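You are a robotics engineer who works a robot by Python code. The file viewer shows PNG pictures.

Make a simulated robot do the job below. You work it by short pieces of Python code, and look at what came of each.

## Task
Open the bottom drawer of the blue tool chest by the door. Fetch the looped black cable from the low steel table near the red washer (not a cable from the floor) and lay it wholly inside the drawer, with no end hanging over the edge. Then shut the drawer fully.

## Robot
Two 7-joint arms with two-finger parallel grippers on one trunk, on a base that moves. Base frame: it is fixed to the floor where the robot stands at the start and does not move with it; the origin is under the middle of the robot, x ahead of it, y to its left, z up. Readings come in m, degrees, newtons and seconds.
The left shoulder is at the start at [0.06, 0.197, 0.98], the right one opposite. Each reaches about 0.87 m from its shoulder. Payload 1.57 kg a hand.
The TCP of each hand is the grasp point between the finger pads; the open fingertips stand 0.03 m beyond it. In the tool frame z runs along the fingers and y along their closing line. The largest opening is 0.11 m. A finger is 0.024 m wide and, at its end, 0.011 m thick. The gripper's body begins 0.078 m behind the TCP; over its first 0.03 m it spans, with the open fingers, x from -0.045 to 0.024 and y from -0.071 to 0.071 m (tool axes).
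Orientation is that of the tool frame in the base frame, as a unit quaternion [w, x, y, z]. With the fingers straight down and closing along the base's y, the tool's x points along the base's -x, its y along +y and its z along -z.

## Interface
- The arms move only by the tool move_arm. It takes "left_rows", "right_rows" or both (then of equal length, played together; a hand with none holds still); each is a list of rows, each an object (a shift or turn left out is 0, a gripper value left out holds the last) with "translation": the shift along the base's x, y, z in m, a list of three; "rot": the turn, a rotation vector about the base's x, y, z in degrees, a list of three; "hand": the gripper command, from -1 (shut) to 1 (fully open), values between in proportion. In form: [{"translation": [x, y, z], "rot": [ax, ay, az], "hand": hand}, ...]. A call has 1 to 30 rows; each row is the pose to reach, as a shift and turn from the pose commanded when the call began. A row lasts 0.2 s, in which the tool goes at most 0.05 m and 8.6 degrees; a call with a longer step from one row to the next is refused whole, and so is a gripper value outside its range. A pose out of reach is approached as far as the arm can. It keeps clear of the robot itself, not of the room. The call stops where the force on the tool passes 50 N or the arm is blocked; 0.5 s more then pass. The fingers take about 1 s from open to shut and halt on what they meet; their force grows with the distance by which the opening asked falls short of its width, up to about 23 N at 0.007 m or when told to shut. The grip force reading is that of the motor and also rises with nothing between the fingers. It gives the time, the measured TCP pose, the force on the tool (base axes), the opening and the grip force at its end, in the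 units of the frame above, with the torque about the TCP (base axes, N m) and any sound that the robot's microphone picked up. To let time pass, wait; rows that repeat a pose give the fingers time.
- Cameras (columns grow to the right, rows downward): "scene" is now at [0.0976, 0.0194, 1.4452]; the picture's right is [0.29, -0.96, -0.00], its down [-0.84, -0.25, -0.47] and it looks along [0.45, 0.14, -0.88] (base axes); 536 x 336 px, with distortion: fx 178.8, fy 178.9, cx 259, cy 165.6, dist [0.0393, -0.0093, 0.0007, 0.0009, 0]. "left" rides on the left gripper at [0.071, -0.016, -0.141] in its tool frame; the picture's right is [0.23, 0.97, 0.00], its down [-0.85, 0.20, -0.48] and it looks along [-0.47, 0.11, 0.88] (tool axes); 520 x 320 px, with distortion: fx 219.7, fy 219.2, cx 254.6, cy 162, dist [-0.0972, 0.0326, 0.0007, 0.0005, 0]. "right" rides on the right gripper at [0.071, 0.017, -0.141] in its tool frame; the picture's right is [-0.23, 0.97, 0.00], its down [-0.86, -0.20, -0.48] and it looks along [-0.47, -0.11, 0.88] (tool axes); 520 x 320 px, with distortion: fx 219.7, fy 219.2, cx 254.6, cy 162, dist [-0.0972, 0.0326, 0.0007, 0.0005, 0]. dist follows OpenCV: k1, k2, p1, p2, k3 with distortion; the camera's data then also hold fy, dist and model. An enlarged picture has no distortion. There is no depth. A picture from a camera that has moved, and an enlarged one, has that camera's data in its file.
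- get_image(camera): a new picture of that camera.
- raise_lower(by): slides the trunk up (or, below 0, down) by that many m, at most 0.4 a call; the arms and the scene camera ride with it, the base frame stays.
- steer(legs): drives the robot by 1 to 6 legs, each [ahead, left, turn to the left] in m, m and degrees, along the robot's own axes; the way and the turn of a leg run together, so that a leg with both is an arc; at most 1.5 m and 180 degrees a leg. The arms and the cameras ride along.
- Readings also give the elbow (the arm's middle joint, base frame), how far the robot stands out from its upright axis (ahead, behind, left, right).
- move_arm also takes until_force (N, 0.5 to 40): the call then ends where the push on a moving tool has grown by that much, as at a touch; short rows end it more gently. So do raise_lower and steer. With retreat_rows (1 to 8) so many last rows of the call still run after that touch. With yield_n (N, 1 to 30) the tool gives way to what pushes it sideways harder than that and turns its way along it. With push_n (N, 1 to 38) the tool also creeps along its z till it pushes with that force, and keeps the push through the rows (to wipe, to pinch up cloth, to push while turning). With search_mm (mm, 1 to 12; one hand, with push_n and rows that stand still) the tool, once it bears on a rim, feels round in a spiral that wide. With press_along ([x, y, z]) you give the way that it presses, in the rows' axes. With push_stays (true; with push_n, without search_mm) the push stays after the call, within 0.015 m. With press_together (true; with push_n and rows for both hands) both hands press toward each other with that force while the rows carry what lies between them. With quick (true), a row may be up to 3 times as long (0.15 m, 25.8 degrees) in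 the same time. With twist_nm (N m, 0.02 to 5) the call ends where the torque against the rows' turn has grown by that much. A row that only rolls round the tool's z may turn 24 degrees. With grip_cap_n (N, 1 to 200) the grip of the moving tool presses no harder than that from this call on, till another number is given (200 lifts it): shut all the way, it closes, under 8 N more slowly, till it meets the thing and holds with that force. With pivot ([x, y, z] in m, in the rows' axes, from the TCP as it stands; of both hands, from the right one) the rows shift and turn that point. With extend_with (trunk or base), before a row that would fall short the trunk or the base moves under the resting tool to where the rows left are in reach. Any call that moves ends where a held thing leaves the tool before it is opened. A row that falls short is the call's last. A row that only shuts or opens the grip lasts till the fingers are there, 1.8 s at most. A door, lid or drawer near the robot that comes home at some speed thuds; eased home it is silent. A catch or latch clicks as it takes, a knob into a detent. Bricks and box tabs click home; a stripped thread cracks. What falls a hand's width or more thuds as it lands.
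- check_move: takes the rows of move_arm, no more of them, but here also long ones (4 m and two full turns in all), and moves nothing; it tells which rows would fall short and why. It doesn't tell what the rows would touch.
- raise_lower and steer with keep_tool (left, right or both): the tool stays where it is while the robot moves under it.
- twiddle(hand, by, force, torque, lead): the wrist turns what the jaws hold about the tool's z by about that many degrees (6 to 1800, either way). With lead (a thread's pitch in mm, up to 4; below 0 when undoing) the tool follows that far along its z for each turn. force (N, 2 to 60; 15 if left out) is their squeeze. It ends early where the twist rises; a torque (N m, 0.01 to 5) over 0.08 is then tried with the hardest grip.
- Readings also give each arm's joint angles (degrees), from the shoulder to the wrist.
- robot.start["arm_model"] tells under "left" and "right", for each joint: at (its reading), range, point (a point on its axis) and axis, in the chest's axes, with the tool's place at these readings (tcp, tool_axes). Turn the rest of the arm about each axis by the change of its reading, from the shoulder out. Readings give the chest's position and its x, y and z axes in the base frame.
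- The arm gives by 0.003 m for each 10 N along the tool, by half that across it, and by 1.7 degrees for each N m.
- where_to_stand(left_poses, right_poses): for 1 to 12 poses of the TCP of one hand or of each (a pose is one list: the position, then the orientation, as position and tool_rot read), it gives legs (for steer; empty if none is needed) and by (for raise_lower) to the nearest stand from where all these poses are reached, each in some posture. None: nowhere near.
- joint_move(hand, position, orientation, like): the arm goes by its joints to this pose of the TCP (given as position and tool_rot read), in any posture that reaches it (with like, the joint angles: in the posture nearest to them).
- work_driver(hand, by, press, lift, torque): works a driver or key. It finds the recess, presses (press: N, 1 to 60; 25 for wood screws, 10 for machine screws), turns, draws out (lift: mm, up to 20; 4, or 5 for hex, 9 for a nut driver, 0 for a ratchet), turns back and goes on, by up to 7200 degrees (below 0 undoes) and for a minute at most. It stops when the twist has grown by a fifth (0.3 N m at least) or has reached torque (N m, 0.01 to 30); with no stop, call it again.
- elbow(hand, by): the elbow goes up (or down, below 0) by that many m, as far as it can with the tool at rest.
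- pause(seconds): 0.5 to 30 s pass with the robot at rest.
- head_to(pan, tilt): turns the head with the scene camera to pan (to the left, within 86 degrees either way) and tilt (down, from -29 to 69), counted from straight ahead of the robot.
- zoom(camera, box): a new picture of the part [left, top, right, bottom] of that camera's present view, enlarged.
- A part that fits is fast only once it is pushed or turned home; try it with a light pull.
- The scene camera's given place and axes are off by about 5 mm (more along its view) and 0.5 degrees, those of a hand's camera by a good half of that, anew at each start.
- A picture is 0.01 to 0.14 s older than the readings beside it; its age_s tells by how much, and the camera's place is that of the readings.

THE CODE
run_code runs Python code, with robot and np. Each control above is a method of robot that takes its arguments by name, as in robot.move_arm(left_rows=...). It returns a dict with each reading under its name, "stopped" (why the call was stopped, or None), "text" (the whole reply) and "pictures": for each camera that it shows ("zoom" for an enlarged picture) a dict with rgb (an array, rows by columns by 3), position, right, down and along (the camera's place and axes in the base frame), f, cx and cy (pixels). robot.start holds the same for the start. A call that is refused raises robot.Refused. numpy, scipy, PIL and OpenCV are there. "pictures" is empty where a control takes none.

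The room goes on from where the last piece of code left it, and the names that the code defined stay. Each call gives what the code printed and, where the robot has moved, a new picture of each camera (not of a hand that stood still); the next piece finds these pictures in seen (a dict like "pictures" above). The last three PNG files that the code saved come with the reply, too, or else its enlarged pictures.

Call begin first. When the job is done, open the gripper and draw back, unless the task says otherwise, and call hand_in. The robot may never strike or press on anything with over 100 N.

Request:
begin()

```text
The code runs in /workdir/runs/start0.
time_s: 0.0
left_position: [0.4667, 0.2296, 0.5436]
left_tool_rot: [-0.001, 0.001, 1.0, 0.0]
left_ft_force: [1.0, -0.3, 0.0]
left_torque: [-0.01, 0.03, 0.01]
left_opening: 0.1101
left_grip_force: 0.0
left_joint angles: [4.3, 64.9, -0.3, 100.8, 1.2, 14.2, -5.6]
left_elbow: [0.3571, 0.2226, 1.0793]
right_position: [0.4458, -0.1774, 0.6065]
right_tool_rot: [0.0, 0.0, 1.0, 0.001]
right_ft_force: [-0.9, 0.5, 0.3]
right_torque: [0.0, 0.01, 0.04]
right_opening: 0.11
right_grip_force: 0.1
right_joint angles: [-5.0, 52.5, -2.1, 112.0, 6.3, 15.5, -2.4]
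right_elbow: [0.3264, -0.1774, 1.1402]
trunk travel left (down, up): [-0.475, 0.515]
robot x, y, heading: [0.0005, -0.0006, -0.2]
stands out: [0.513, 0.289, 0.301, 0.27]
chest position: [0.0029, 0.0007, 0.9793]
chest axes: [[1.0, 0.0, -0.0027], [0.0, 1.0, -0.0003], [0.0027, 0.0003, 1.0]]
head pan, tilt: [16.7, 61.7]
at 0 s; pictures: scene, right, left
```

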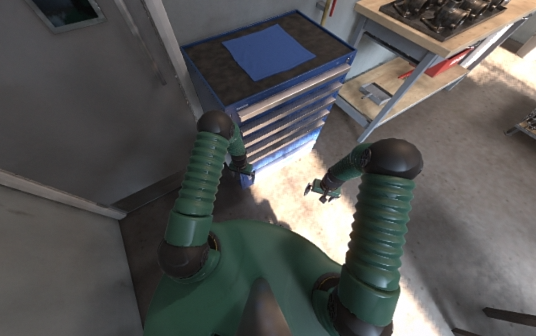

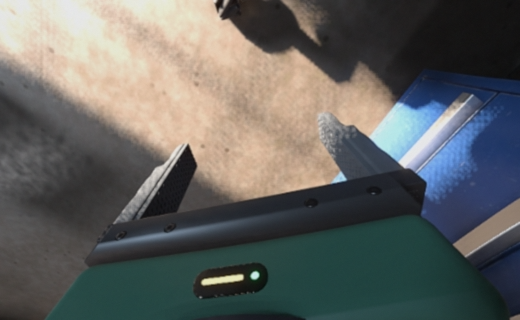

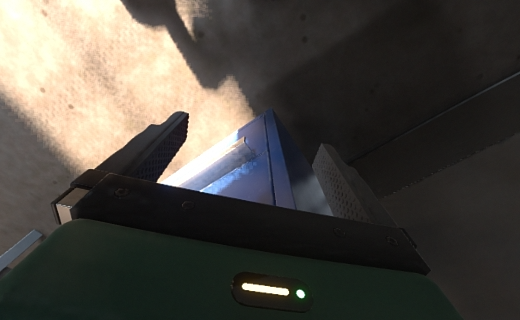

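```python
import numpy as np, cv2
from PIL import Image
print({k:v for k,v in robot.start.items() if k not in ('pictures','text')})
p=robot.start['pictures']['scene']
print({k:v for k,v in p.items() if k!='rgb'})
def save(rgb,name,s=2):
    im=Image.fromarray(rgb)
    im=im.resize((int(im.width*s),int(im.height*s)),Image.LANCZOS)
    im.save(name)
pics={}
for i,(pan,tilt) in enumerate([(-80,25),(-20,25),(60,25)]):
    robot.head_to(pan=pan,tilt=tilt)
    r=robot.get_image(camera='scene')
    pics[i]=r['pictures']['scene']
    save(pics[i]['rgb'],f'l{i}.png')
```

```text
{'stopped': None, 'time_s': 0.0, 'left_position': [0.4667, 0.2296, 0.5436], 'left_tool_rot': [-0.001, 0.001, 1.0, 0.0], 'left_ft_force': [1.0, -0.3, 0.0], 'left_torque': [-0.01, 0.03, 0.01], 'left_opening': 0.1101, 'left_grip_force': 0.0, 'left_joint angles': [4.3, 64.9, -0.3, 100.8, 1.2, 14.2, -5.6], 'left_elbow': [0.3571, 0.2226, 1.0793], 'right_position': [0.4458, -0.1774, 0.6065], 'right_tool_rot': [0.0, 0.0, 1.0, 0.001], 'right_ft_force': [-0.9, 0.5, 0.3], 'right_torque': [0.0, 0.01, 0.04], 'right_opening': 0.11, 'right_grip_force': 0.1, 'right_joint angles': [-5.0, 52.5, -2.1, 112.0, 6.3, 15.5, -2.4], 'right_elbow': [0.3264, -0.1774, 1.1402], 'trunk travel left (down, up)': [-0.475, 0.515], 'robot x, y, heading': [0.0005, -0.0006, -0.2], 'stands out': [0.513, 0.289, 0.301, 0.27], 'chest position': [0.0029, 0.0007, 0.9793], 'chest axes': [[1.0, 0.0, -0.0027], [0.0, 1.0, -0.0003], [0.0027, 0.0003, 1.0]], 'head pan, tilt': [16.7, 61.7], 'arm_model': {'left': {'at': [4.29, 64.9, -0.31, 100.84, 1.19, 14.15, -5.57], 'range': [[-129.0, 129.0], [-18.0, 155.0], [-147.0, 147.0], [2.0, 147.0], [-164.0, 164.0], [-115.0, 115.0], [-172.0, 172.0]], 'point': [[0.0576, 0.197, -0.0988], [0.0573, 0.1969, 0.0012], [0.1414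, 0.2032, 0.0409], [0.3525, 0.2193, 0.1016], [0.4113, 0.2242, 0.0146], [0.4635, 0.2293, -0.1892], [0.4638, 0.2293, -0.2592]], 'axis': [[-0.0027, -0.0003, 1.0], [-0.0748, 0.9972, 0.0001], [-0.9019, -0.0676, -0.4266], [-0.0771, 0.997, 0.005], [-0.2478, -0.024, 0.9685], [-0.0972, 0.9953, -0.0002], [-0.0046, -0.0002, 1.0]], 'slides': [False, False, False, False, False, False, False], 'tcp': [0.4646, 0.2293, -0.4322], 'tool_axes': [[-1.0, 0.0, -0.0046], [0.0, 1.0, 0.0002], [0.0046, 0.0002, -1.0]]}, 'right': {'at': [-4.97, 52.53, -2.15, 111.99, 6.28, 15.48, -2.38], 'range': [[-129.0, 129.0], [-18.0, 155.0], [-147.0, 147.0], [2.0, 147.0], [-164.0, 164.0], [-115.0, 115.0], [-172.0, 172.0]], 'point': [[0.0576, -0.1974, -0.0989], [0.0573, -0.1975, 0.0011], [0.1308, -0.1911, 0.058], [0.3241, -0.1756, 0.1626], [0.385, -0.1742, 0.0769], [0.442, -0.1766, -0.1256], [0.4424, -0.1766, -0.1956]], 'axis': [[0.0027, 0.0003, -1.0], [-0.0867, 0.9962, 0.0], [0.789, 0.0686, 0.6105], [-0.0638, 0.9975, -0.0297], [0.2711, -0.0113, -0.9625], [0.0416, 0.9991, 0.0], [0.0047, -0.0002, -1.0]], 'slides': [False, False, False, False, False, False, False], 'tcp': [0.4432, -0.1767, -0.3686], 'tool_axes': [[-1.0, 0.0, -0.0047], [0.0, 1.0, -0.0002], [0.0047, -0.0002, -1.0]]}}}
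{'position': array([0.0976, 0.0194, 1.4452]), 'right': array([ 2.867e-01, -9.580e-01, -5.000e-04]), 'down': array([-0.8446, -0.2525, -0.4722]), 'along': array([ 0.4522,  0.1358, -0.8815]), 'f': 178.8, 'cx': 259.0, 'cy': 165.6, 'fy': 178.9, 'dist': array([ 0.0393, -0.0093,  0.0007,  0.0009,  0.    ]), 'model': 'radial', 'age_s': 0.044}
at 6 s; pictures: scene, l0.png, l1.png, l2.png
```

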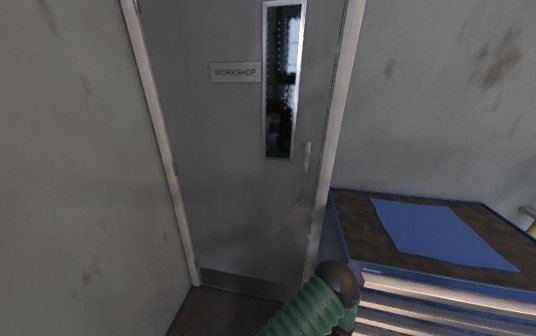

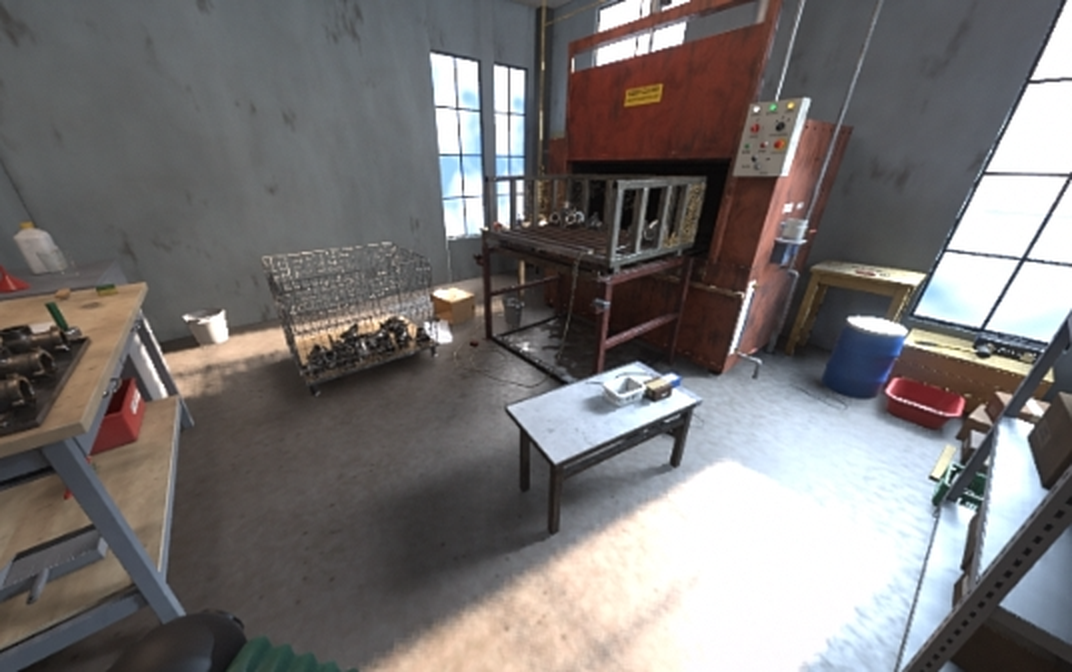

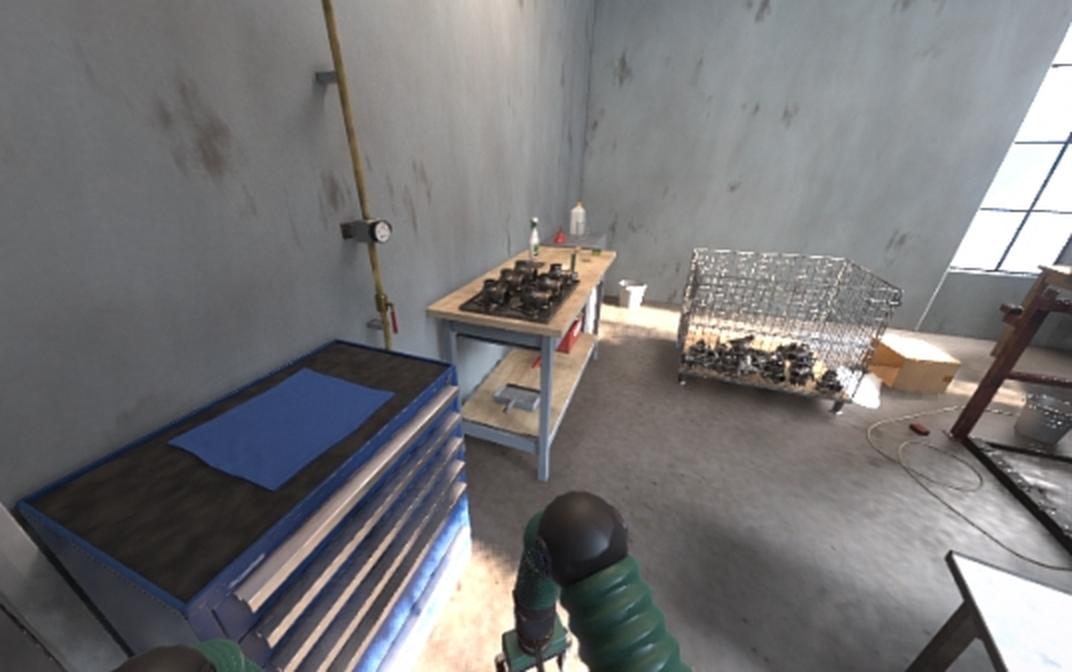

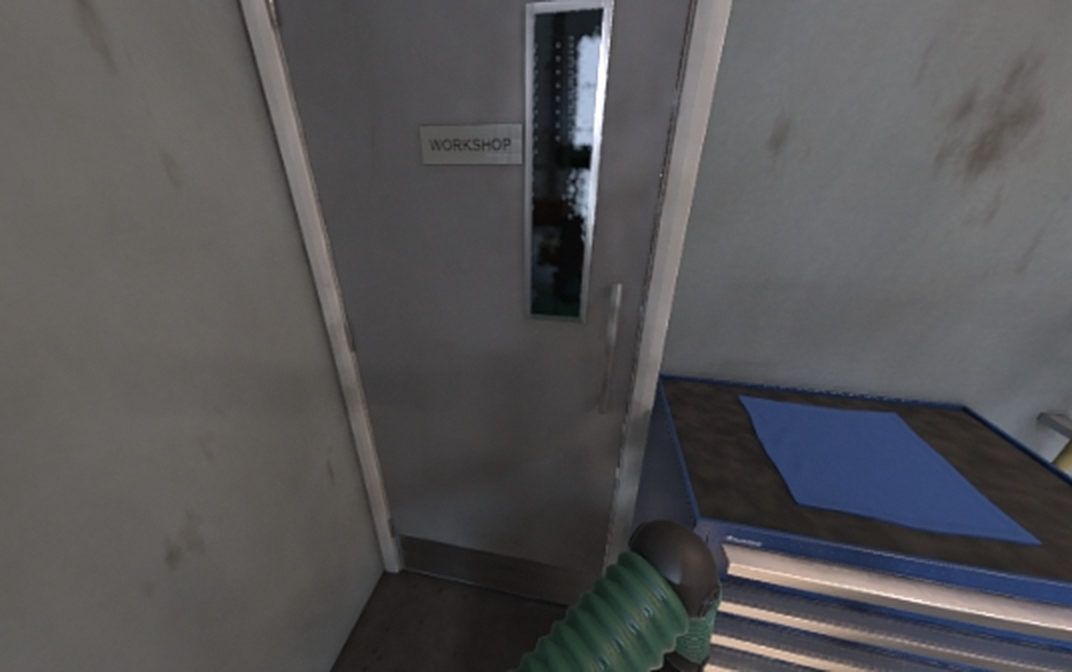

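```python
from scipy.spatial.transform import Rotation as Rot
def ray(p,u,v):
    K=np.array([[p['f'],0,p['cx']],[0,p.get('fy',p['f']),p['cy']],[0,0,1.]])
    d=np.array(p.get('dist',np.zeros(5)),float) if p.get('dist') is not None else np.zeros(5)
    x,y=cv2.undistortPointsIter(np.array([[[u,v]]],float),K,d,None,None,(3,100,1e-9))[0,0]
    r=x*np.array(p['right'])+y*np.array(p['down'])+np.array(p['along'])
    return np.array(p['position'],float),r/np.linalg.norm(r)
def onz(p,u,v,z=0):
    o,r=ray(p,u,v); return o+r*(z-o[2])/r[2]
def onplane(p,u,v,p0,n):
    o,r=ray(p,u,v); return o+r*np.dot(np.array(p0)-o,n)/np.dot(r,n)
def proj(p,P):
    P=np.atleast_2d(np.array(P,float))-np.array(p['position'])
    R=np.array([p['right'],p['down'],p['along']])
    K=np.array([[p['f'],0,p['cx']],[0,p.get('fy',p['f']),p['cy']],[0,0,1.]])
    d=np.array(p.get('dist',np.zeros(5)),float) if p.get('dist') is not None else np.zeros(5)
    return cv2.projectPoints((P@R.T).reshape(-1,1,3),np.zeros(3),np.zeros(3),K,d)[0].reshape(-1,2)
def tri(obs):
    A=np.zeros((3,3));b=np.zeros(3);rs=[]
    for p,u,v in obs:
        o,r=ray(p,u,v);M=np.eye(3)-np.outer(r,r);A+=M;b+=M@o;rs.append((o,M))
    X=np.linalg.solve(A,b)
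    return X,[float(np.linalg.norm(M@(X-o))) for o,M in rs]
def zoom(cam,box,name=None):
    z=robot.zoom(camera=cam,box=box)['pictures']['zoom']
    if name: Image.fromarray(z['rgb']).save(name)
    return z
np.set_printoptions(precision=4,suppress=True)
robot.head_to(pan=-85,tilt=25)
s=robot.get_image(camera='scene')['pictures']['scene']
save(s['rgb'],'a.png')
zt0=zoom('scene',[230,150,350,240],'b.png')
print({k:v for k,v in zt0.items() if k!='rgb'},zt0['rgb'].shape)
robot.head_to(pan=15,tilt=45)
s0=robot.get_image(camera='scene')['pictures']['scene']
zc0=zoom('scene',[180,30,400,280],'c.png')
```

```text
{'position': array([ 0.0423, -0.0947,  1.499 ]), 'right': array([-0.9962, -0.0866,  0.0027]), 'down': array([-0.039 ,  0.4205, -0.9064]), 'along': array([ 0.0774, -0.9031, -0.4223]), 'f': 664.3, 'cx': 154.6, 'cy': 57.8, 'age_s': 0.039} (332, 536, 3)
at 11 s; pictures: scene, a.png, b.png, c.png
```

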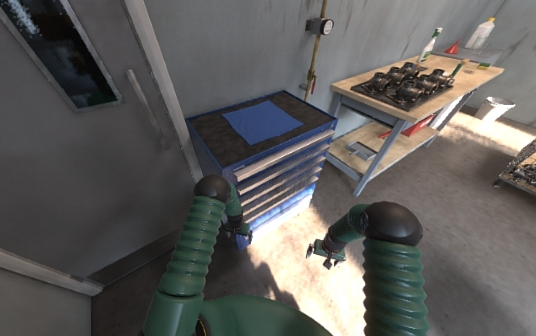

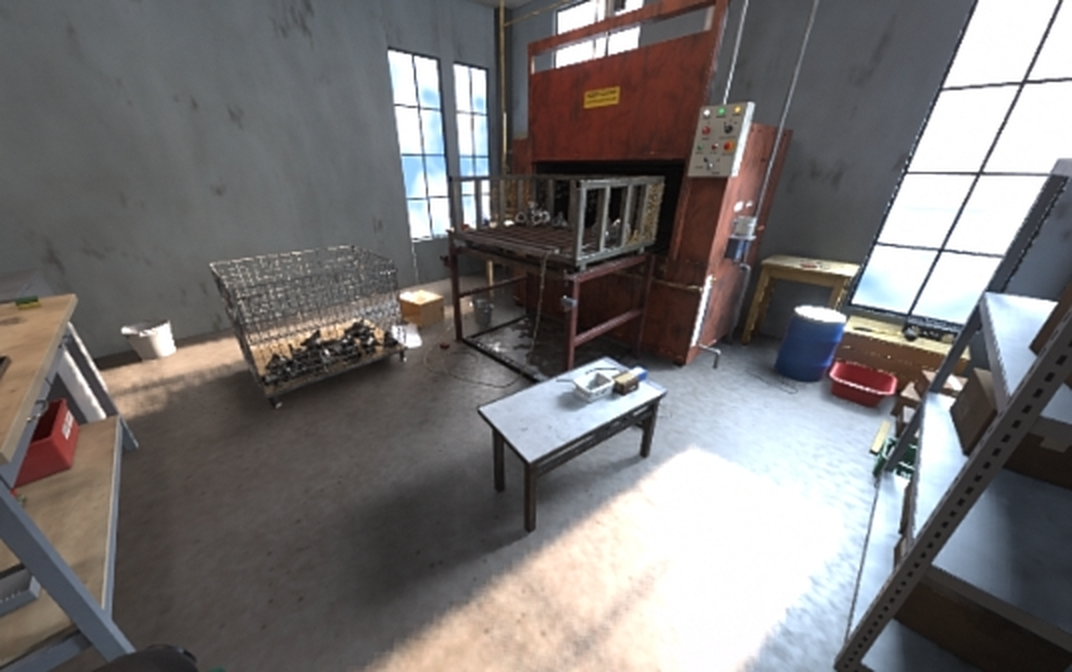

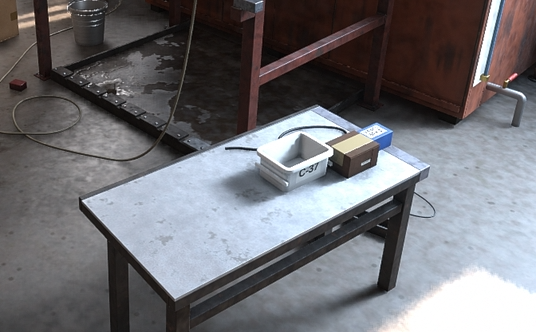

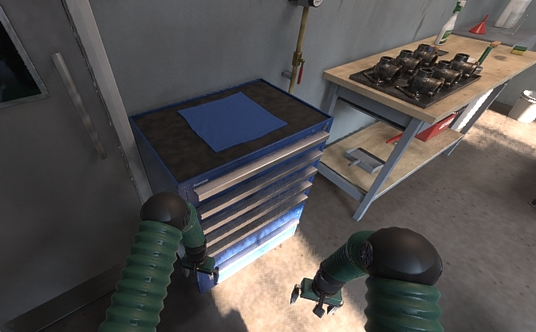

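```python
zc1=zoom('scene',[215,105,345,195],'a.png')
zc2=zoom('scene',[215,175,345,265],'b.png')
zc3=zoom('scene',[175,75,350,185],'c.png')
```

```text
at 11 s; pictures: a.png, b.png, c.png
```

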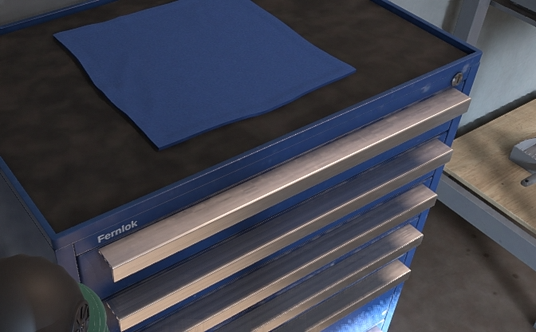

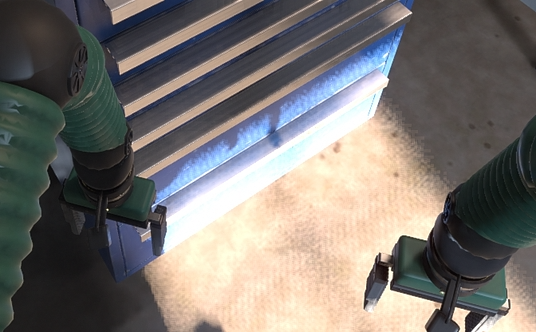

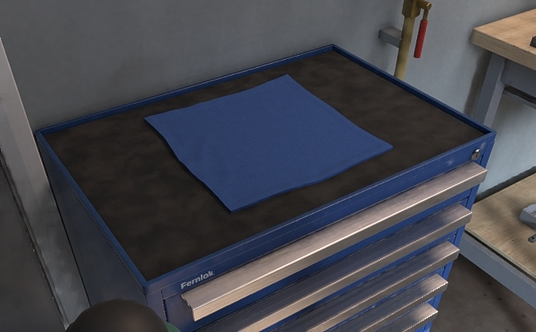

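```python
A=onz(zc2,114,282);B=onz(zc2,373,118);print(A,B,np.linalg.norm(A-B),np.degrees(np.arctan2(*(B-A)[1::-1])))
u=(B-A)/np.linalg.norm(B-A); n=np.array([u[1],-u[0],0]); print(u,n)
for q in [(zc3,146,287),(zc3,496,133),(zc2,141,233),(zc2,388,80),(zc2,387,73)]:
    P=onplane(*q,A,n);print(P,(P-A)@u)
for z in (0.85,0.9,0.95):
    print(z,[onz(zc3,*q,z) for q in [(146,287),(496,133),(333,45),(35,131)]])
print('table legs',onz(zt0,388,290))
for z in (0.4,0.45,0.5,0.55):
    print(z,[onz(zt0,*q,z)[:2] for q in [(80,200),(175,301),(429,168),(318,105)]])
print(onz(s,265,264),onz(s,250,245),onz(s,322,228))
```

```text
[0.5757 0.3131 0.    ] [ 1.1194 -0.1855  0.    ] 0.7376859106614087 -42.521851025724565
[ 0.737  -0.6759  0.    ] [-0.6759 -0.737   0.    ]
[0.5805 0.3087 0.9134] 0.006468547586383073
[ 1.1107 -0.1774  0.9267] 0.7258139613026334
[0.6306 0.2628 0.1505] 0.07448846550160415
[ 1.1241 -0.1897  0.1595] 0.7439851997469015
[ 1.1136 -0.1802  0.198 ] 0.7298283738758308
0.85 [array([0.6338, 0.3416, 0.85  ]), array([ 1.252 , -0.2057,  0.85  ]), array([1.6175, 0.2088, 0.85  ]), array([1.0039, 0.7592, 0.85  ])]
0.9 [array([0.5918, 0.3157, 0.9   ]), array([ 1.1599, -0.1873,  0.9   ]), array([1.4958, 0.1937, 0.9   ]), array([0.9319, 0.6995, 0.9   ])]
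0.95 [array([0.5497, 0.2898, 0.95  ]), array([ 1.0678, -0.1688,  0.95  ]), array([1.3741, 0.1786, 0.95  ]), array([0.8599, 0.6398, 0.95  ])]
table legs [-0.539  -1.6919  0.    ]
0.4 [array([ 0.3648, -1.5265]), array([ 0.0897, -1.1904]), array([-0.6126, -1.7659]), array([-0.343 , -2.1173])]
0.45 [array([ 0.3501, -1.4614]), array([ 0.0876, -1.1406]), array([-0.5828, -1.6898]), array([-0.3255, -2.0253])]
0.5 [array([ 0.3354, -1.3962]), array([ 0.0854, -1.0907]), array([-0.553 , -1.6138]), array([-0.308 , -1.9333])]
0.55 [array([ 0.3207, -1.3311]), array([ 0.0832, -1.0409]), array([-0.5232, -1.5378]), array([-0.2904, -1.8413])]
[ 0.0807 -1.2047  0.    ] [ 0.2433 -1.397   0.    ] [-0.5362 -1.7038  0.    ]
at 11 s; pictures: none, as the robot has not moved
```

```python
A=np.array([0.578,0.311,0]);U=u.copy();N=n.copy()
def ad(P):
    P=np.array(P,float); 
    if len(P)==2:P=np.r_[P,0]
    return np.array([(P-A)@U,(P-A)@N,P[2]])
def W(a,d,z=0): return A+a*U+d*N+np.array([0,0,z])
print('room corner',ad(onz(pics[2],193,286)),ad(onz(pics[2],167,334)))
print('bench leg',ad(onz(s0,357,196)),ad(onz(pics[1],272,239)))
print('table legs',[ad(onz(s,*q)) for q in [(265,264),(250,245),(322,228)]])
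print('shelf',[ad(onz(s,*q)) for q in [(420,335),(438,238)]])
print('stand legs',[ad(onz(s,*q)) for q in [(230,170),(285,190),(340,183)]])
print('cage',[ad(onz(s,*q)) for q in [(138,203),(201,181)]])
print('robot',ad([0,0]))
print([ (m) for m in dir(robot) if not m.startswith('_')])
```

```text
room corner [-0.9344 -0.2781  0.    ] [-0.9359  0.0253  0.    ]
bench leg [1.2228 0.164  0.    ] [ 1.2288  0.1577 -0.    ]
table legs [array([0.6579, 1.4532, 0.    ]), array([0.9077, 1.485 , 0.    ]), array([0.5405, 2.238 , 0.    ])]
shelf [array([-0.3617,  1.8574,  0.    ]), array([-0.3305,  3.0158,  0.    ])]
stand legs [array([2.4707, 2.3011, 0.    ]), array([1.3276, 2.535 , 0.    ]), array([0.8643, 3.3647, 0.    ])]
cage [array([2.4669, 0.8176, 0.    ]), array([ 2.4505,  1.7108, -0.    ])]
robot [-0.2158  0.6199  0.    ]
['Refused', 'start']
at 11 s; pictures: none, as the robot has not moved
```

```python
def show(r,keys=None):
    for k in ['stopped','time_s','robot x, y, heading','stands out','trunk travel left (down, up)','left_position','left_tool_rot','left_ft_force','left_opening','right_position','right_tool_rot','right_ft_force','right_opening']:
        if k in r: print(k,r[k])
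r=robot.steer(legs=[[-0.243,-0.265,0],[0,0,47.5],[0,-0.55,0]])
print(r['text'])
robot.head_to(pan=0,tilt=45)
```

```text
time_s: 18.0
left_position: [0.3052, -0.1315, 0.5428]
left_tool_rot: [0.0, -0.401, 0.916, -0.002]
left_ft_force: [0.1, -0.6, 0.2]
left_torque: [-0.02, 0.0, 0.01]
left_opening: 0.1101
left_grip_force: 0.0
left_joint angles: [4.3, 65.0, -0.3, 100.7, 1.2, 14.3, -5.6]
left_elbow: [0.2403, -0.2221, 1.0804]
right_position: [0.5901, -0.4233, 0.6073]
right_tool_rot: [-0.001, -0.402, 0.916, -0.002]
right_ft_force: [0.2, 0.6, 0.1]
right_torque: [0.0, 0.01, -0.03]
right_opening: 0.11
right_grip_force: 0.0
right_joint angles: [-5.0, 52.5, -2.2, 112.0, 6.3, 15.6, -2.4]
right_elbow: [0.51, -0.5127, 1.1427]
trunk travel left (down, up): [-0.475, 0.515]
robot x, y, heading: [0.1601, -0.6343, 47.4]
stands out: [0.513, 0.331, 0.303, 0.297]
chest position: [0.1586, -0.6286, 0.9798]
chest axes: [[0.677, 0.7359, -0.0027], [-0.736, 0.677, -0.0037], [-0.0009, 0.0045, 1.0]]
head pan, tilt: [14.9, 45.0]
at 19 s; pictures: scene, right, left
```

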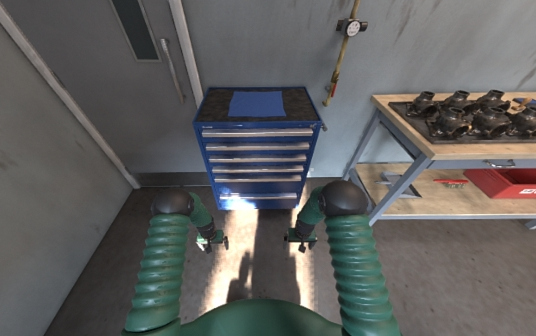

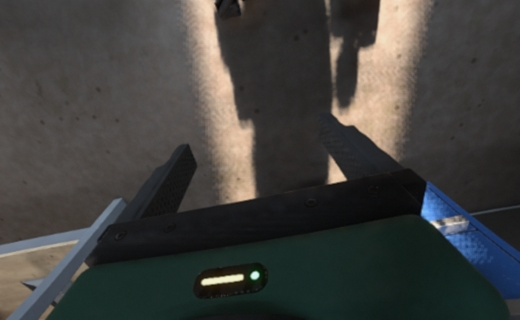

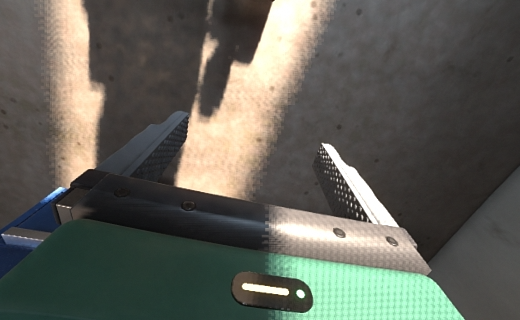

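```python
s1=robot.get_image(camera='scene')['pictures']['scene']
zd1=zoom('scene',[200,160,316,220],'a.png')
zd2=zoom('scene',[205,175,255,215],'b.png')
zd3=zoom('scene',[180,80,340,170],'c.png')
print(ad([0.1601,-0.6343]))
```

```text
[0.3309 0.9792 0.    ]
at 19 s; pictures: a.png, b.png, c.png
```

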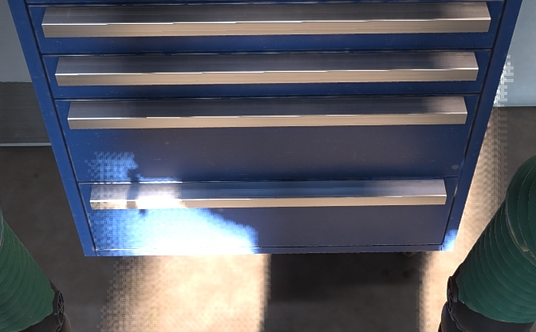

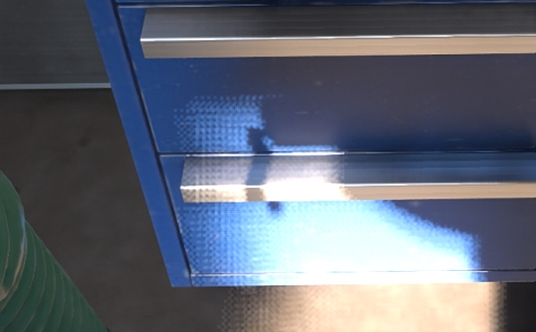

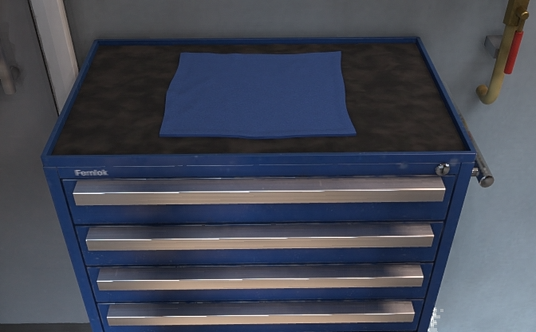

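```python
for nm,o in dict(TFL=[(zc3,146,287),(zd3,42,156)],TFR=[(zc3,496,133),(zd3,476,153)],TBR=[(zc3,333,45),(zd3,418,37)],TBL=[(zc3,35,131),(zd3,96,40)],
  BL=[(zc2,114,282),(zd1,84,256)],BR=[(zc2,373,118),(zd1,453,250)],hL=[(zc2,142,240),(zd1,91,209)],hR=[(zc2,388,86),(zd1,445,205)],
  h1L=[(zc1,114,281),(zd3,76,205)],h1R=[(zc1,468,110),(zd3,443,201)],h1Lt=[(zc1,111,266),(zd3,73,194)],h1Lb=[(zc1,99,250),(zd3,77,181)]).items():
    X,e=tri(o);print(nm,X,ad(X),np.round(e,4))
```

```text
TFL [0.5355 0.2806 0.969 ] [-0.0108  0.0511  0.969 ] [0.0013 0.0013]
TFR [ 1.036  -0.1624  0.9677] [0.6575 0.0394 0.9677] [0.0004 0.0004]
TBR [1.3311 0.1732 0.9684] [ 0.6481 -0.4074  0.9684] [0.0007 0.0007]
TBL [0.8391 0.6227 0.9641] [-0.0182 -0.4062  0.9641] [0.0003 0.0003]
BL [0.5363 0.2889 0.1199] [-0.0158  0.0445  0.1199] [0.0018 0.0018]
BR [ 1.037  -0.1672  0.1267] [0.6615 0.0423 0.1267] [0.0036 0.0036]
hL [0.5471 0.2239 0.3309] [0.036  0.0851 0.3309] [0.0018 0.0018]
hR [ 0.9749 -0.1625  0.3328] [0.6125 0.0808 0.3328] [0.0004 0.0004]
h1L [0.5474 0.2263 0.9032] [0.0347 0.0831 0.9032] [0.0009 0.0009]
h1R [ 0.9773 -0.1593  0.9064] [0.6121 0.0768 0.9064] [0.0014 0.0014]
h1Lt [0.5492 0.2287 0.9235] [0.0344 0.0802 0.9235] [0.0024 0.0024]
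h1Lb [0.568  0.2492 0.9265] [0.0344 0.0523 0.9265] [0.0004 0.0004]
at 19 s; pictures: none, as the robot has not moved
```

```python
A=np.array([0.536,0.284,0]);B=np.array([1.0365,-0.165,0]);U=(B-A)/np.linalg.norm(B-A);N=np.array([U[1],-U[0],0]);Z=np.array([0,0,1.])
def q2R(q): return Rot.from_quat([q[1],q[2],q[3],q[0]])
def R2q(R): x,y,z,w=R.as_quat(); return [float(w),float(x),float(y),float(z)]
def mkR(z,y):
    z=np.array(z,float);z/=np.linalg.norm(z);y=np.array(y,float);y=y-z*(y@z);y/=np.linalg.norm(y);x=np.cross(y,z)
    return Rot.from_matrix(np.array([x,y,z]).T)
def state(): return robot.get_image(camera='scene')
def pose(h,r=None):
    r=r or state(); return np.array(r[h+'_position']),q2R(r[h+'_tool_rot'])
def rows_to(h,P,R=None,hand=None,step=0.04,astep=7,r=None,minn=1):
    P0,R0=pose(h,r); d=np.array(P)-P0
    rv=np.zeros(3) if R is None else (R*R0.inv()).as_rotvec(degrees=True)
    n=int(max(minn,np.ceil(np.linalg.norm(d)/step),np.ceil(np.linalg.norm(rv)/astep)))
    rows=[]
    for i in range(1,n+1):
        row={'translation':(d*i/n).tolist(),'rot':(rv*i/n).tolist()}
        if hand is not None: row['hand']=hand
        rows.append(row)
    return rows
def goto(h,P,R=None,hand=None,step=0.04,astep=7,**kw):
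    rows=rows_to(h,P,R,hand,step,astep)
    assert len(rows)<=30,len(rows)
    return robot.move_arm(**{h+'_rows':rows},**kw)
def rep(r,h):
    print('stop',r['stopped'],'| t',r['time_s'],'| pos',r[h+'_position'],'ad',ad(r[h+'_position']),'F',r[h+'_ft_force'],'T',r[h+'_torque'],'open',r[h+'_opening'],'grip',r[h+'_grip_force'],'\n  joints',r[h+'_joint angles'],'elbow',ad(r[h+'_elbow']))
r=state();print(r['text'])
for sg in (1,-1):
    R=mkR(-N,sg*Z)
    print(sg,R.as_matrix()[:,0]@U)
    print(robot.where_to_stand(right_poses=[list(W(0.36,d,0.34))+R2q(R) for d in (0.03,0.15,0.3,0.45,0.5)])['text'])
```

```text
taken
1 -1.0
legs: [[0.375, 0.225, 0.0]]
by: -0.2
-1 1.0
legs: [[0.375, 0.225, 0.0]]
by: -0.2
at 19 s; pictures: scene
```

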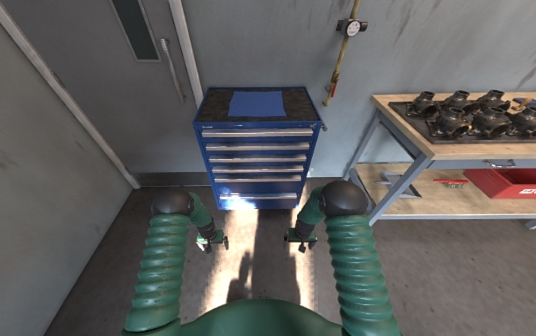

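```python
def state(): return robot.pause(seconds=0.5)
from scipy.optimize import least_squares
AM=robot.start['arm_model']
def fk(h,q):
    m=AM[h];R=np.eye(3);t=np.zeros(3);pts=[]
    for i in range(7):
        p=np.array(m['point'][i]);ax=np.array(m['axis'][i]);ax=ax/np.linalg.norm(ax)
        pts.append(R@p+t)
        Ri=Rot.from_rotvec(ax*np.radians(q[i]-m['at'][i])).as_matrix()
        t=t+R@(p-Ri@p);R=R@Ri
    return R@np.array(m['tcp'])+t, R@np.array(m['tool_axes']).T, np.array(pts)
def chestT(xy,head,z): return np.array([xy[0],xy[1],z]),Rot.from_euler('z',head,degrees=True).as_matrix()
def ik(h,P,R,C,q0,w=0.0005):
    c,Rc=C;Pl=Rc.T@(np.array(P)-c);Rl=Rc.T@R.as_matrix()
    rg=np.array(AM[h]['range']);q0=np.clip(q0,rg[:,0]+3.1,rg[:,1]-3.1)
    def f(q):
        p,r,_=fk(h,q);return np.r_[(p-Pl)*10,Rot.from_matrix(r@Rl.T).as_rotvec()*2,w*(q-q0)]
    s=least_squares(f,q0,bounds=(rg[:,0]+3,rg[:,1]-3));p,r,pts=fk(h,s.x)
    return s.x,np.linalg.norm(p-Pl),(Rc@pts.T).T+c
r=state();print(r['text'])
C=(np.array(r['chest position']),np.array(r['chest axes']).T)
p,R_,pts=fk('right',r['right_joint angles']);print(C[1]@p+C[0],r['right_position'])
for dz in (0.55,0.65):
 for dd in (0.8,0.88):
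  for sg in (1,-1):
    C=chestT(W(0.2,dd),48.1,dz);q=np.array([-5,60,0,90,0,-60,-sg*90.])
    print('z',dz,'d',dd,'sg',sg)
    for d in (0.03,0.25,0.45,0.5):
        q,e,pts=ik('right',W(0.34,d,0.34),mkR(-N,sg*Z),C,q);print('  ',d,np.round(q),round(e,4),ad(pts[3]))
```

```text
time_s: 19.7
left_position: [0.3074, -0.1325, 0.5446]
left_tool_rot: [0.0, -0.401, 0.916, -0.001]
left_ft_force: [0.5, -0.4, 0.5]
left_mean force: [-0.28, 0.03, -0.53]
left_torque: [-0.01, 0.03, 0.03]
left_opening: 0.1101
left_grip_force: 0.0
left_joint angles: [4.3, 65.0, -0.3, 100.7, 1.2, 14.3, -5.6]
left_elbow: [0.2373, -0.2227, 1.0788]
right_position: [0.5915, -0.4244, 0.6073]
right_tool_rot: [-0.001, -0.402, 0.916, -0.001]
right_ft_force: [-0.5, -0.1, -0.5]
right_mean force: [-0.02, 0.39, -0.34]
right_torque: [0.04, 0.02, 0.02]
right_opening: 0.11
right_grip_force: 0.0
right_joint angles: [-5.0, 52.5, -2.2, 112.0, 6.3, 15.6, -2.4]
right_elbow: [0.51, -0.5127, 1.1427]
trunk travel left (down, up): [-0.475, 0.515]
robot x, y, heading: [0.1604, -0.6346, 47.4]
stands out: [0.513, 0.331, 0.301, 0.297]
chest position: [0.1626, -0.6309, 0.9785]
chest axes: [[0.677, 0.736, -0.0027], [-0.736, 0.677, -0.0003], [0.0017, 0.0022, 1.0]]
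head pan, tilt: [0.0, 45.0]
[ 0.592  -0.4256  0.6089] [0.5915, -0.4244, 0.6073]
z 0.55 d 0.8 sg 1
   0.03 [ 32.  98.  62.  81. -25. -58.  35.] 0.0001 [0.5311 0.4663 0.4919]
   0.25 [ 49.  97.  49. 129. -34. -90.  25.] 0.0 [0.611  0.5225 0.4905]
   0.45 [  59.  116.   19.  144.  -74. -112.    7.] 0.0143 [0.617  0.5945 0.385 ]
   0.5 [  66.  122.    7.  144.  -89. -112.    2.] 0.0164 [0.6181 0.6387 0.3556]
z 0.55 d 0.8 sg -1
   0.03 [ 35. 137. 109.  81. -40. -35. 169.] 0.0002 [0.4976 0.5415 0.3338]
   0.25 [ 79. 135.  59. 129. -47. -59. 169.] 0.0001 [0.5928 0.6732 0.3171]
   0.45 [126. 134.  -1. 144. -89. -60. 169.] 0.0217 [0.5584 0.8603 0.3103]
   0.5 [  69.  130.    8.  144.  -90. -112.  169.] 0.0199 [0.5958 0.6613 0.3236]
z 0.55 d 0.88 sg 1
   0.03 [ 16.  98.  55.  50. -22. -43.  49.] 0.0001 [0.4531 0.5211 0.4908]
   0.25 [ 39.  89.  49. 114. -24. -83.  37.] 0.0001 [0.5722 0.564  0.5349]
   0.45 [  47.   99.   33.  144.  -46. -112.   22.] 0.0023 [0.6032 0.6009 0.4723]
   0.5 [  54.  111.   25.  144.  -65. -112.   12.] 0.0112 [0.6149 0.6476 0.4105]
z 0.55 d 0.88 sg -1
   0.03 [ 10. 133. 144.  52. -54. -18. 169.] 0.0014 [0.4195 0.5748 0.3619]
   0.25 [ 68. 146.  80. 114. -41. -46. 159.] 0.0001 [0.539  0.7269 0.2893]
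   0.45 [105. 133.  27. 144. -65. -60. 169.] 0.0023 [0.5996 0.8602 0.3157]
   0.5 [126. 135.   6. 144. -82. -53. 169.] 0.0154 [0.5583 0.9344 0.3075]
z 0.65 d 0.8 sg 1
   0.03 [ 20. 104.  47.  63. -27. -60.  54.] 0.0001 [0.474  0.4557 0.5538]
   0.25 [ 36. 101.  35. 113. -35. -96.  42.] 0.0 [0.5557 0.4874 0.5644]
   0.45 [  55.  119.   14.  131.  -69. -112.   20.] 0.0001 [0.6023 0.589  0.4718]
   0.5 [  63.  124.    5.  132.  -80. -112.   15.] 0.0 [0.6098 0.6329 0.4497]
z 0.65 d 0.8 sg -1
   0.03 [ 16. 152. 144.  67. -63. -17. 169.] 0.004 [0.4236 0.5715 0.3908]
   0.25 [104. 152.  44. 115. -61. -37. 169.] 0.0036 [0.5228 0.7471 0.3648]
   0.45 [126. 130.   1. 140. -79. -56. 169.] 0.0171 [0.5702 0.867  0.4222]
   0.5 [126. 126.  -9. 142. -87. -64. 169.] 0.0227 [0.5793 0.8812 0.4378]
z 0.65 d 0.88 sg 1
   0.03 [ -3. 113.  24.  14. -11. -35.  77.] 0.0077 [0.3703 0.5493 0.5019]
   0.25 [ 12.  88.  21.  99. -10. -92.  68.] 0.0001 [0.4497 0.5152 0.6305]
   0.45 [  41.  108.   25.  127.  -49. -112.   33.] 0.0001 [0.5737 0.5986 0.523 ]
   0.5 [  50.  115.   19.  130.  -62. -112.   24.] 0.0 [0.5947 0.6427 0.4885]
z 0.65 d 0.88 sg -1
   0.03 [  9. 135. 144.  45. -54. -14. 169.] 0.0195 [0.4152 0.5823 0.452 ]
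   0.25 [ 73. 152.  73. 102. -53. -37. 169.] 0.0046 [0.5184 0.7498 0.3722]
   0.45 [126. 140.  14. 132. -71. -44. 169.] 0.009 [0.5435 0.9174 0.3914]
   0.5 [126. 134.   6. 137. -75. -52. 169.] 0.0139 [0.5621 0.9369 0.4111]
at 20 s; pictures: scene
```

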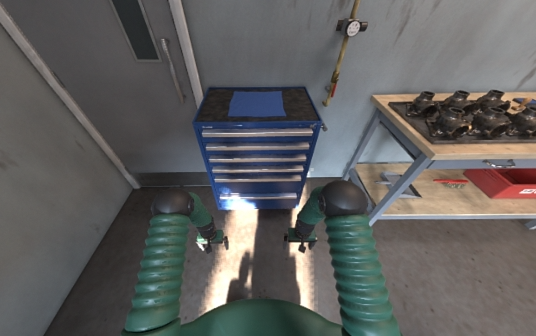

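```python
rb=ad(r['robot x, y, heading'][:2]);print(rb)
RH=mkR(-N,Z)
Pl=W(rb[0]-0.36,rb[1]-0.40,0.80)
print(robot.check_move(left_rows=rows_to('left',Pl))['text'])
Pr=W(rb[0]+0.14,rb[1]-0.56,0.74)
rows=rows_to('right',Pr,RH);print(len(rows))
print(robot.check_move(right_rows=rows)['text'])
```

```text
[0.3338 0.9346 0.    ]
every row is in reach
18
every row is in reach
at 21 s; pictures: scene
```

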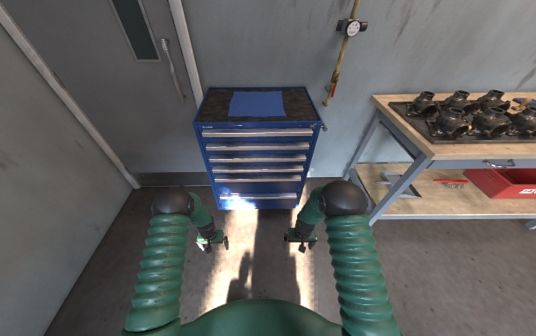

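```python
r=goto('left',Pl);rep(r,'left')
r=goto('right',Pr,RH);rep(r,'right')
print(r['trunk travel left (down, up)'],r['stands out'])
```

```text
stop None | t 23.8 | pos [0.1587, -0.0976, 0.7992] ad [-0.026   0.536   0.7992] F [0.0, 0.6, -0.4] T [0.03, 0.0, -0.01] open 0.1101 grip 0.0 
  joints [28.1, 21.0, 1.8, 118.7, -1.0, 40.3, -25.7] elbow [0.0697 0.7437 1.2545]
stop None | t 29.1 | pos [0.6371, -0.3116, 0.7419] ad [0.473  0.3758 0.7419] F [1.0, -0.1, -0.1] T [-0.02, 0.02, 0.01] open 0.11 grip 0.1 
  joints [59.2, 113.7, 53.1, 123.5, -44.5, -77.0, 14.3] elbow [0.7553 0.7141 0.8404]
[-0.475, 0.515] [0.591, 0.331, 0.434, 0.484]
at 29 s; pictures: scene, right, left
```

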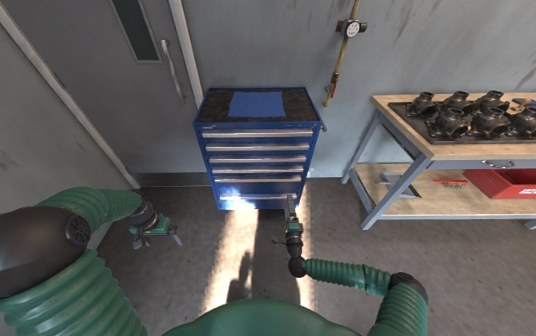

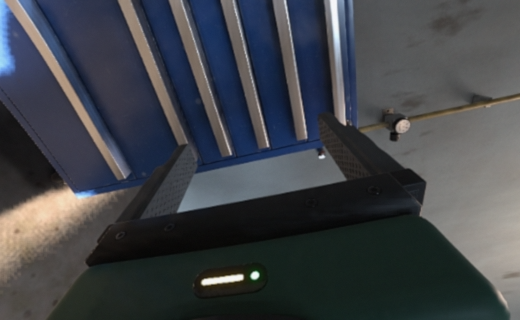

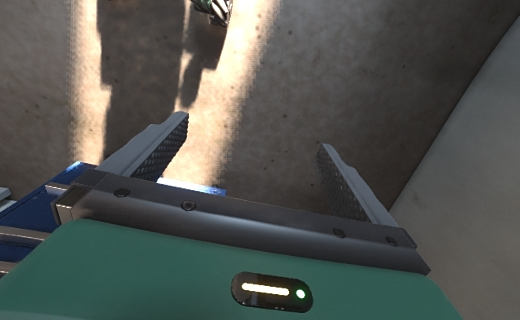

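```python
r=robot.raise_lower(by=-0.4);rep(r,'right')
r=robot.steer(legs=[[0.075,0.135,0.7]]);rep(r,'right');print(r['robot x, y, heading'],ad(r['robot x, y, heading'][:2]))
r=goto('right',W(0.34,0.14,0.342),RH);rep(r,'right')
robot.head_to(pan=-8,tilt=38)
s2=robot.get_image(camera='scene')['pictures']['scene']
ze1=zoom('scene',[195,130,325,215],'a.png')
zr1=zoom('right',[130,40,390,200],'b.png')
hr=robot.get_image(camera='right')['pictures']['right']
```

```text
stop None | t 34.6 | pos [0.6376, -0.3111, 0.3417] ad [0.473  0.3751 0.3417] F [-0.4, 0.8, 0.7] T [-0.03, -0.01, -0.01] open 0.11 grip 0.1 
  joints [59.3, 113.5, 53.4, 123.8, -44.2, -77.0, 14.0] elbow [0.7557 0.7143 0.4407]
stop None | t 36.4 | pos [0.5806, -0.1568, 0.3418] ad [0.3276 0.2983 0.3418] F [-0.8, -1.0, -0.7] T [-0.04, 0.01, -0.02] open 0.11 grip 0.1 
  joints [59.1, 113.7, 53.5, 123.9, -44.0, -77.6, 13.5] elbow [0.615  0.6304 0.4343]
[0.1063, -0.4869, 48.3] [0.1949 0.8608 0.    ]
stop None | t 38.1 | pos [0.6965, -0.0488, 0.3413] ad [0.3417 0.1405 0.3413] F [0.1, -0.3, -0.3] T [-0.02, 0.02, -0.02] open 0.11 grip 0.1 
  joints [43.9, 111.9, 68.9, 92.5, -36.2, -58.9, 21.9] elbow [0.5646 0.57   0.4538]
at 39 s; pictures: scene, right, left, a.png, b.png
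```

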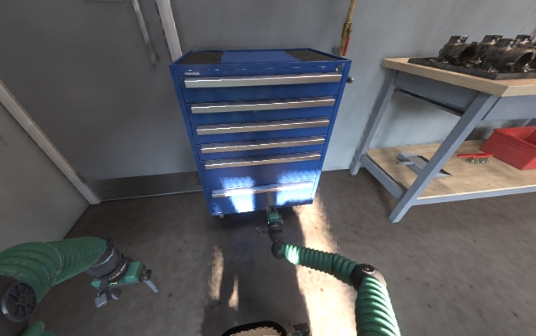

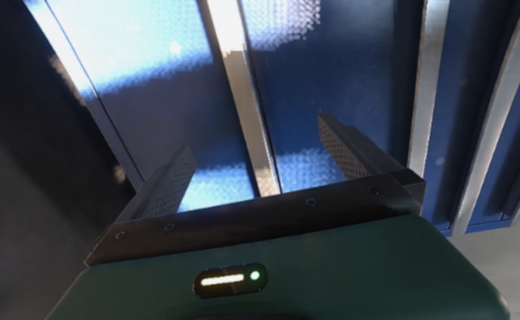

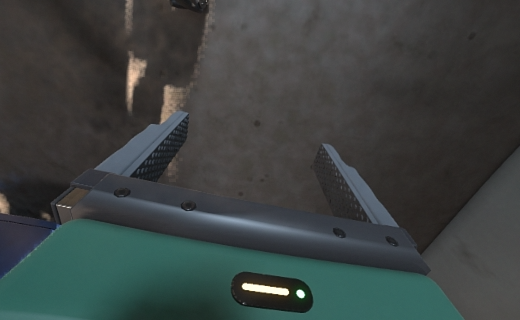

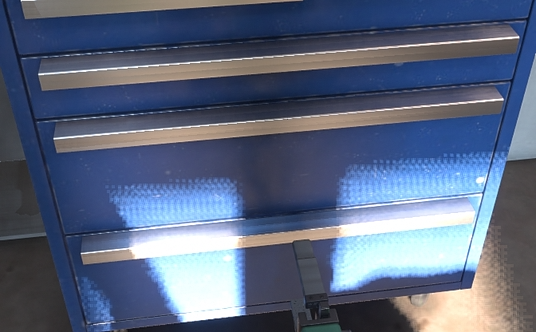

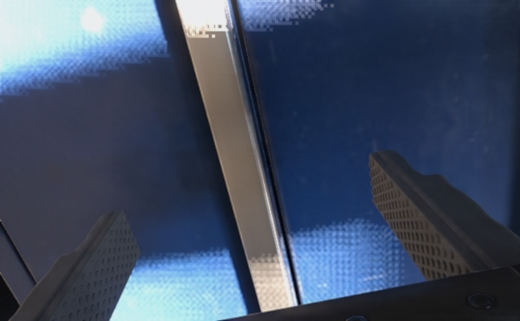

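```python
for nm,o in dict(hL=[(zc2,142,240),(zd1,91,209),(ze1,82,265)],hR=[(zc2,388,86),(zd1,445,205),(ze1,473,223)],hLt=[(zd1,90,200),(ze1,80,253)],hRt=[(zd1,446,196),(ze1,475,211)]).items():
    X,e=tri(o);print(nm,X,ad(X),np.round(e,4))
for q in [(190,50),(245,250),(224,50),(278,250),(232,50),(287,250),(242,50),(292,250)]:
    print(q,[ad(onplane(zr1,*q,W(0,d),N)) for d in (0,0.036)])
```

```text
hL [0.5467 0.2248 0.3284] [0.0475 0.0369 0.3284] [0.003  0.0008 0.0021]
hR [ 0.9743 -0.1619  0.3328] [0.624  0.0392 0.3328] [0.001  0.0008 0.0016]
hLt [0.5501 0.2309 0.3434] [0.0459 0.0301 0.3434] [0.0007 0.0007]
hRt [ 0.9757 -0.159   0.3539] [0.6231 0.0362 0.3539] [0.0008 0.0008]
(190, 50) [array([ 0.2783, -0.    ,  0.3179]), array([0.2772, 0.036 , 0.3228])]
(245, 250) [array([0.4231, 0.    , 0.3186]), array([0.4034, 0.036 , 0.3233])]
(224, 50) [array([0.283 , 0.    , 0.3383]), array([0.2813, 0.036 , 0.3405])]
(278, 250) [array([ 0.4289, -0.    ,  0.3436]), array([0.4085, 0.036 , 0.3451])]
(232, 50) [array([ 0.2841, -0.    ,  0.3431]), array([0.2822, 0.036 , 0.3447])]
(287, 250) [array([0.4305, 0.    , 0.3504]), array([0.4099, 0.036 , 0.3511])]
(242, 50) [array([ 0.2854, -0.    ,  0.3491]), array([0.2834, 0.036 , 0.3499])]
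(292, 250) [array([ 0.4314, -0.    ,  0.3542]), array([0.4107, 0.036 , 0.3544])]
at 39 s; pictures: none, as the robot has not moved
```

```python
r=goto('right',W(0.34,0.06,0.336),RH,hand=0.1,step=0.02);rep(r,'right')
r=goto('right',W(0.34,0.022,0.336),RH,step=0.003,until_force=3);rep(r,'right')
zr2=zoom('right',[130,70,390,230],'b.png')
```

```text
stop None | t 41.2 | pos [0.748, 0.0113, 0.3356] ad [0.3399 0.0614 0.3356] F [-0.5, 0.8, 0.3] T [0.01, 0.0, 0.0] open 0.0602 grip 0.1 
  joints [30.9, 110.6, 73.8, 68.5, -36.0, -47.4, 30.2] elbow [0.5124 0.536  0.4654]
stop stopped in row 11 (right hand): the force on the tool changed by as much as was asked; the commanded pose now lies on the row's line, as far along as the tool got | t 44.3 | pos [0.766, 0.0319, 0.3366] ad [0.3395 0.0341 0.3366] F [0.0, -1.1, 0.5] T [0.02, 0.02, 0.0] open 0.0603 grip 0.2 
  joints [25.6, 110.3, 75.0, 58.5, -37.4, -43.2, 34.6] elbow [0.4856 0.5225 0.4657]
at 44 s; pictures: scene, right, b.png
```

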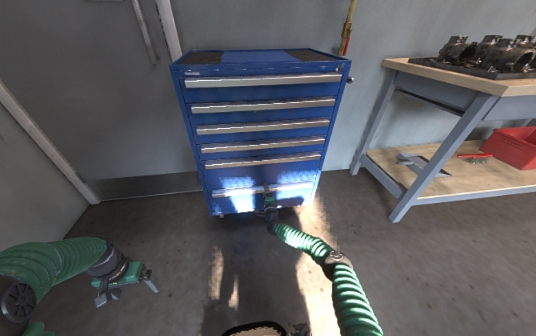

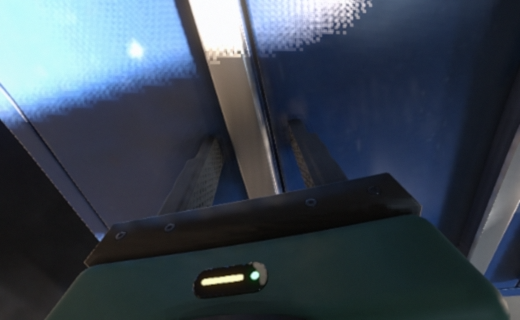

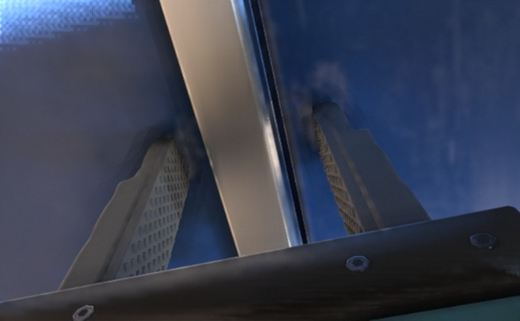

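```python
d=(N*0.003).tolist()
r=robot.move_arm(right_rows=[{'translation':d},{'translation':d,'hand':-1},{'translation':d},{'translation':d}]);rep(r,'right');print(r['text'])
zr2=zoom('right',[130,70,390,230],'b.png')
```

```text
stop None | t 46.1 | pos [0.7639, 0.0288, 0.3374] ad [0.3401 0.0378 0.3374] F [-2.4, 0.5, 0.0] T [0.05, -0.14, 0.05] open 0.024 grip 23.2 
  joints [26.3, 110.2, 74.8, 59.9, -37.1, -43.9, 34.1] elbow [0.4906 0.5235 0.4659]
time_s: 46.1
left_position: [0.1008, 0.049, 0.3984]
left_tool_rot: [-0.001, -0.409, 0.913, -0.001]
left_ft_force: [1.2, 0.5, -0.1]
left_mean force: [0.03, 0.21, -0.06]
left_torque: [-0.01, -0.04, -0.02]
left_opening: 0.1101
left_grip_force: 0.1
left_joint angles: [28.0, 21.1, 1.7, 118.7, -0.9, 40.2, -25.8]
left_elbow: [0.0375, -0.1684, 0.8577]
right_position: [0.7639, 0.0288, 0.3374]
right_tool_rot: [0.252, 0.251, 0.661, 0.661]
right_ft_force: [-2.4, 0.5, 0.0]
right_mean force: [-0.78, -0.81, -0.03]
right_torque: [0.05, -0.14, 0.05]
right_opening: 0.024
right_grip_force: 23.2
right_joint angles: [26.3, 110.2, 74.8, 59.9, -37.1, -43.9, 34.1]
right_elbow: [0.5516, -0.4333, 0.4659]
right joints allow a turn about the tool's z of: [30.0, -280.0]
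trunk travel left (down, up): [-0.076, 0.914]
robot x, y, heading: [0.1063, -0.4869, 48.3]
stands out: [0.85, 0.324, 0.434, 0.363]
chest position: [0.1104, -0.4846, 0.58]
chest axes: [[0.6664, 0.7456, -0.0027], [-0.7456, 0.6664, -0.0005], [0.0015, 0.0023, 1.0]]
head pan, tilt: [-8.0, 37.9]
at 46 s; pictures: scene, right, b.png
```

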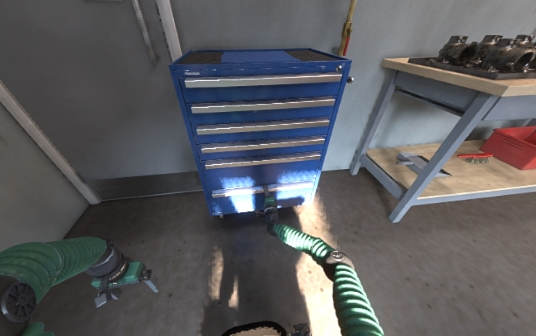

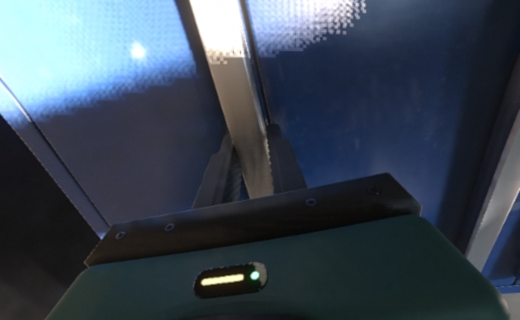

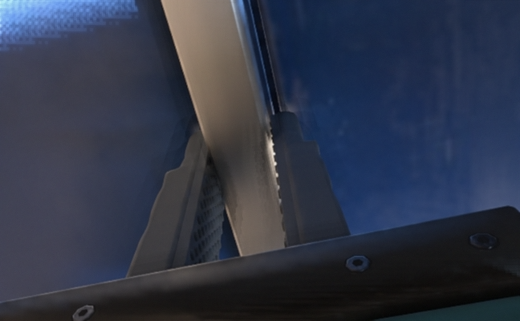

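```python
rows=[{'translation':(N*0.005*i).tolist()} for i in range(1,11)]
r=robot.move_arm(right_rows=rows,until_force=28);rep(r,'right');print([l for l in r['text'].split('\n') if 'sound' in l or 'heard' in l])
zr2=zoom('right',[130,70,390,230],'b.png')
```

```text
stop None | t 48.5 | pos [0.7311, -0.0068, 0.3356] ad [0.3394 0.0862 0.3356] F [-0.2, 2.9, 0.5] T [0.13, -0.2, 0.15] open 0.0241 grip 22.7 
  joints [35.1, 110.2, 71.3, 76.9, -35.3, -51.9, 28.3] elbow [0.5307 0.5434 0.4613]
[]
at 49 s; pictures: scene, right, b.png
```

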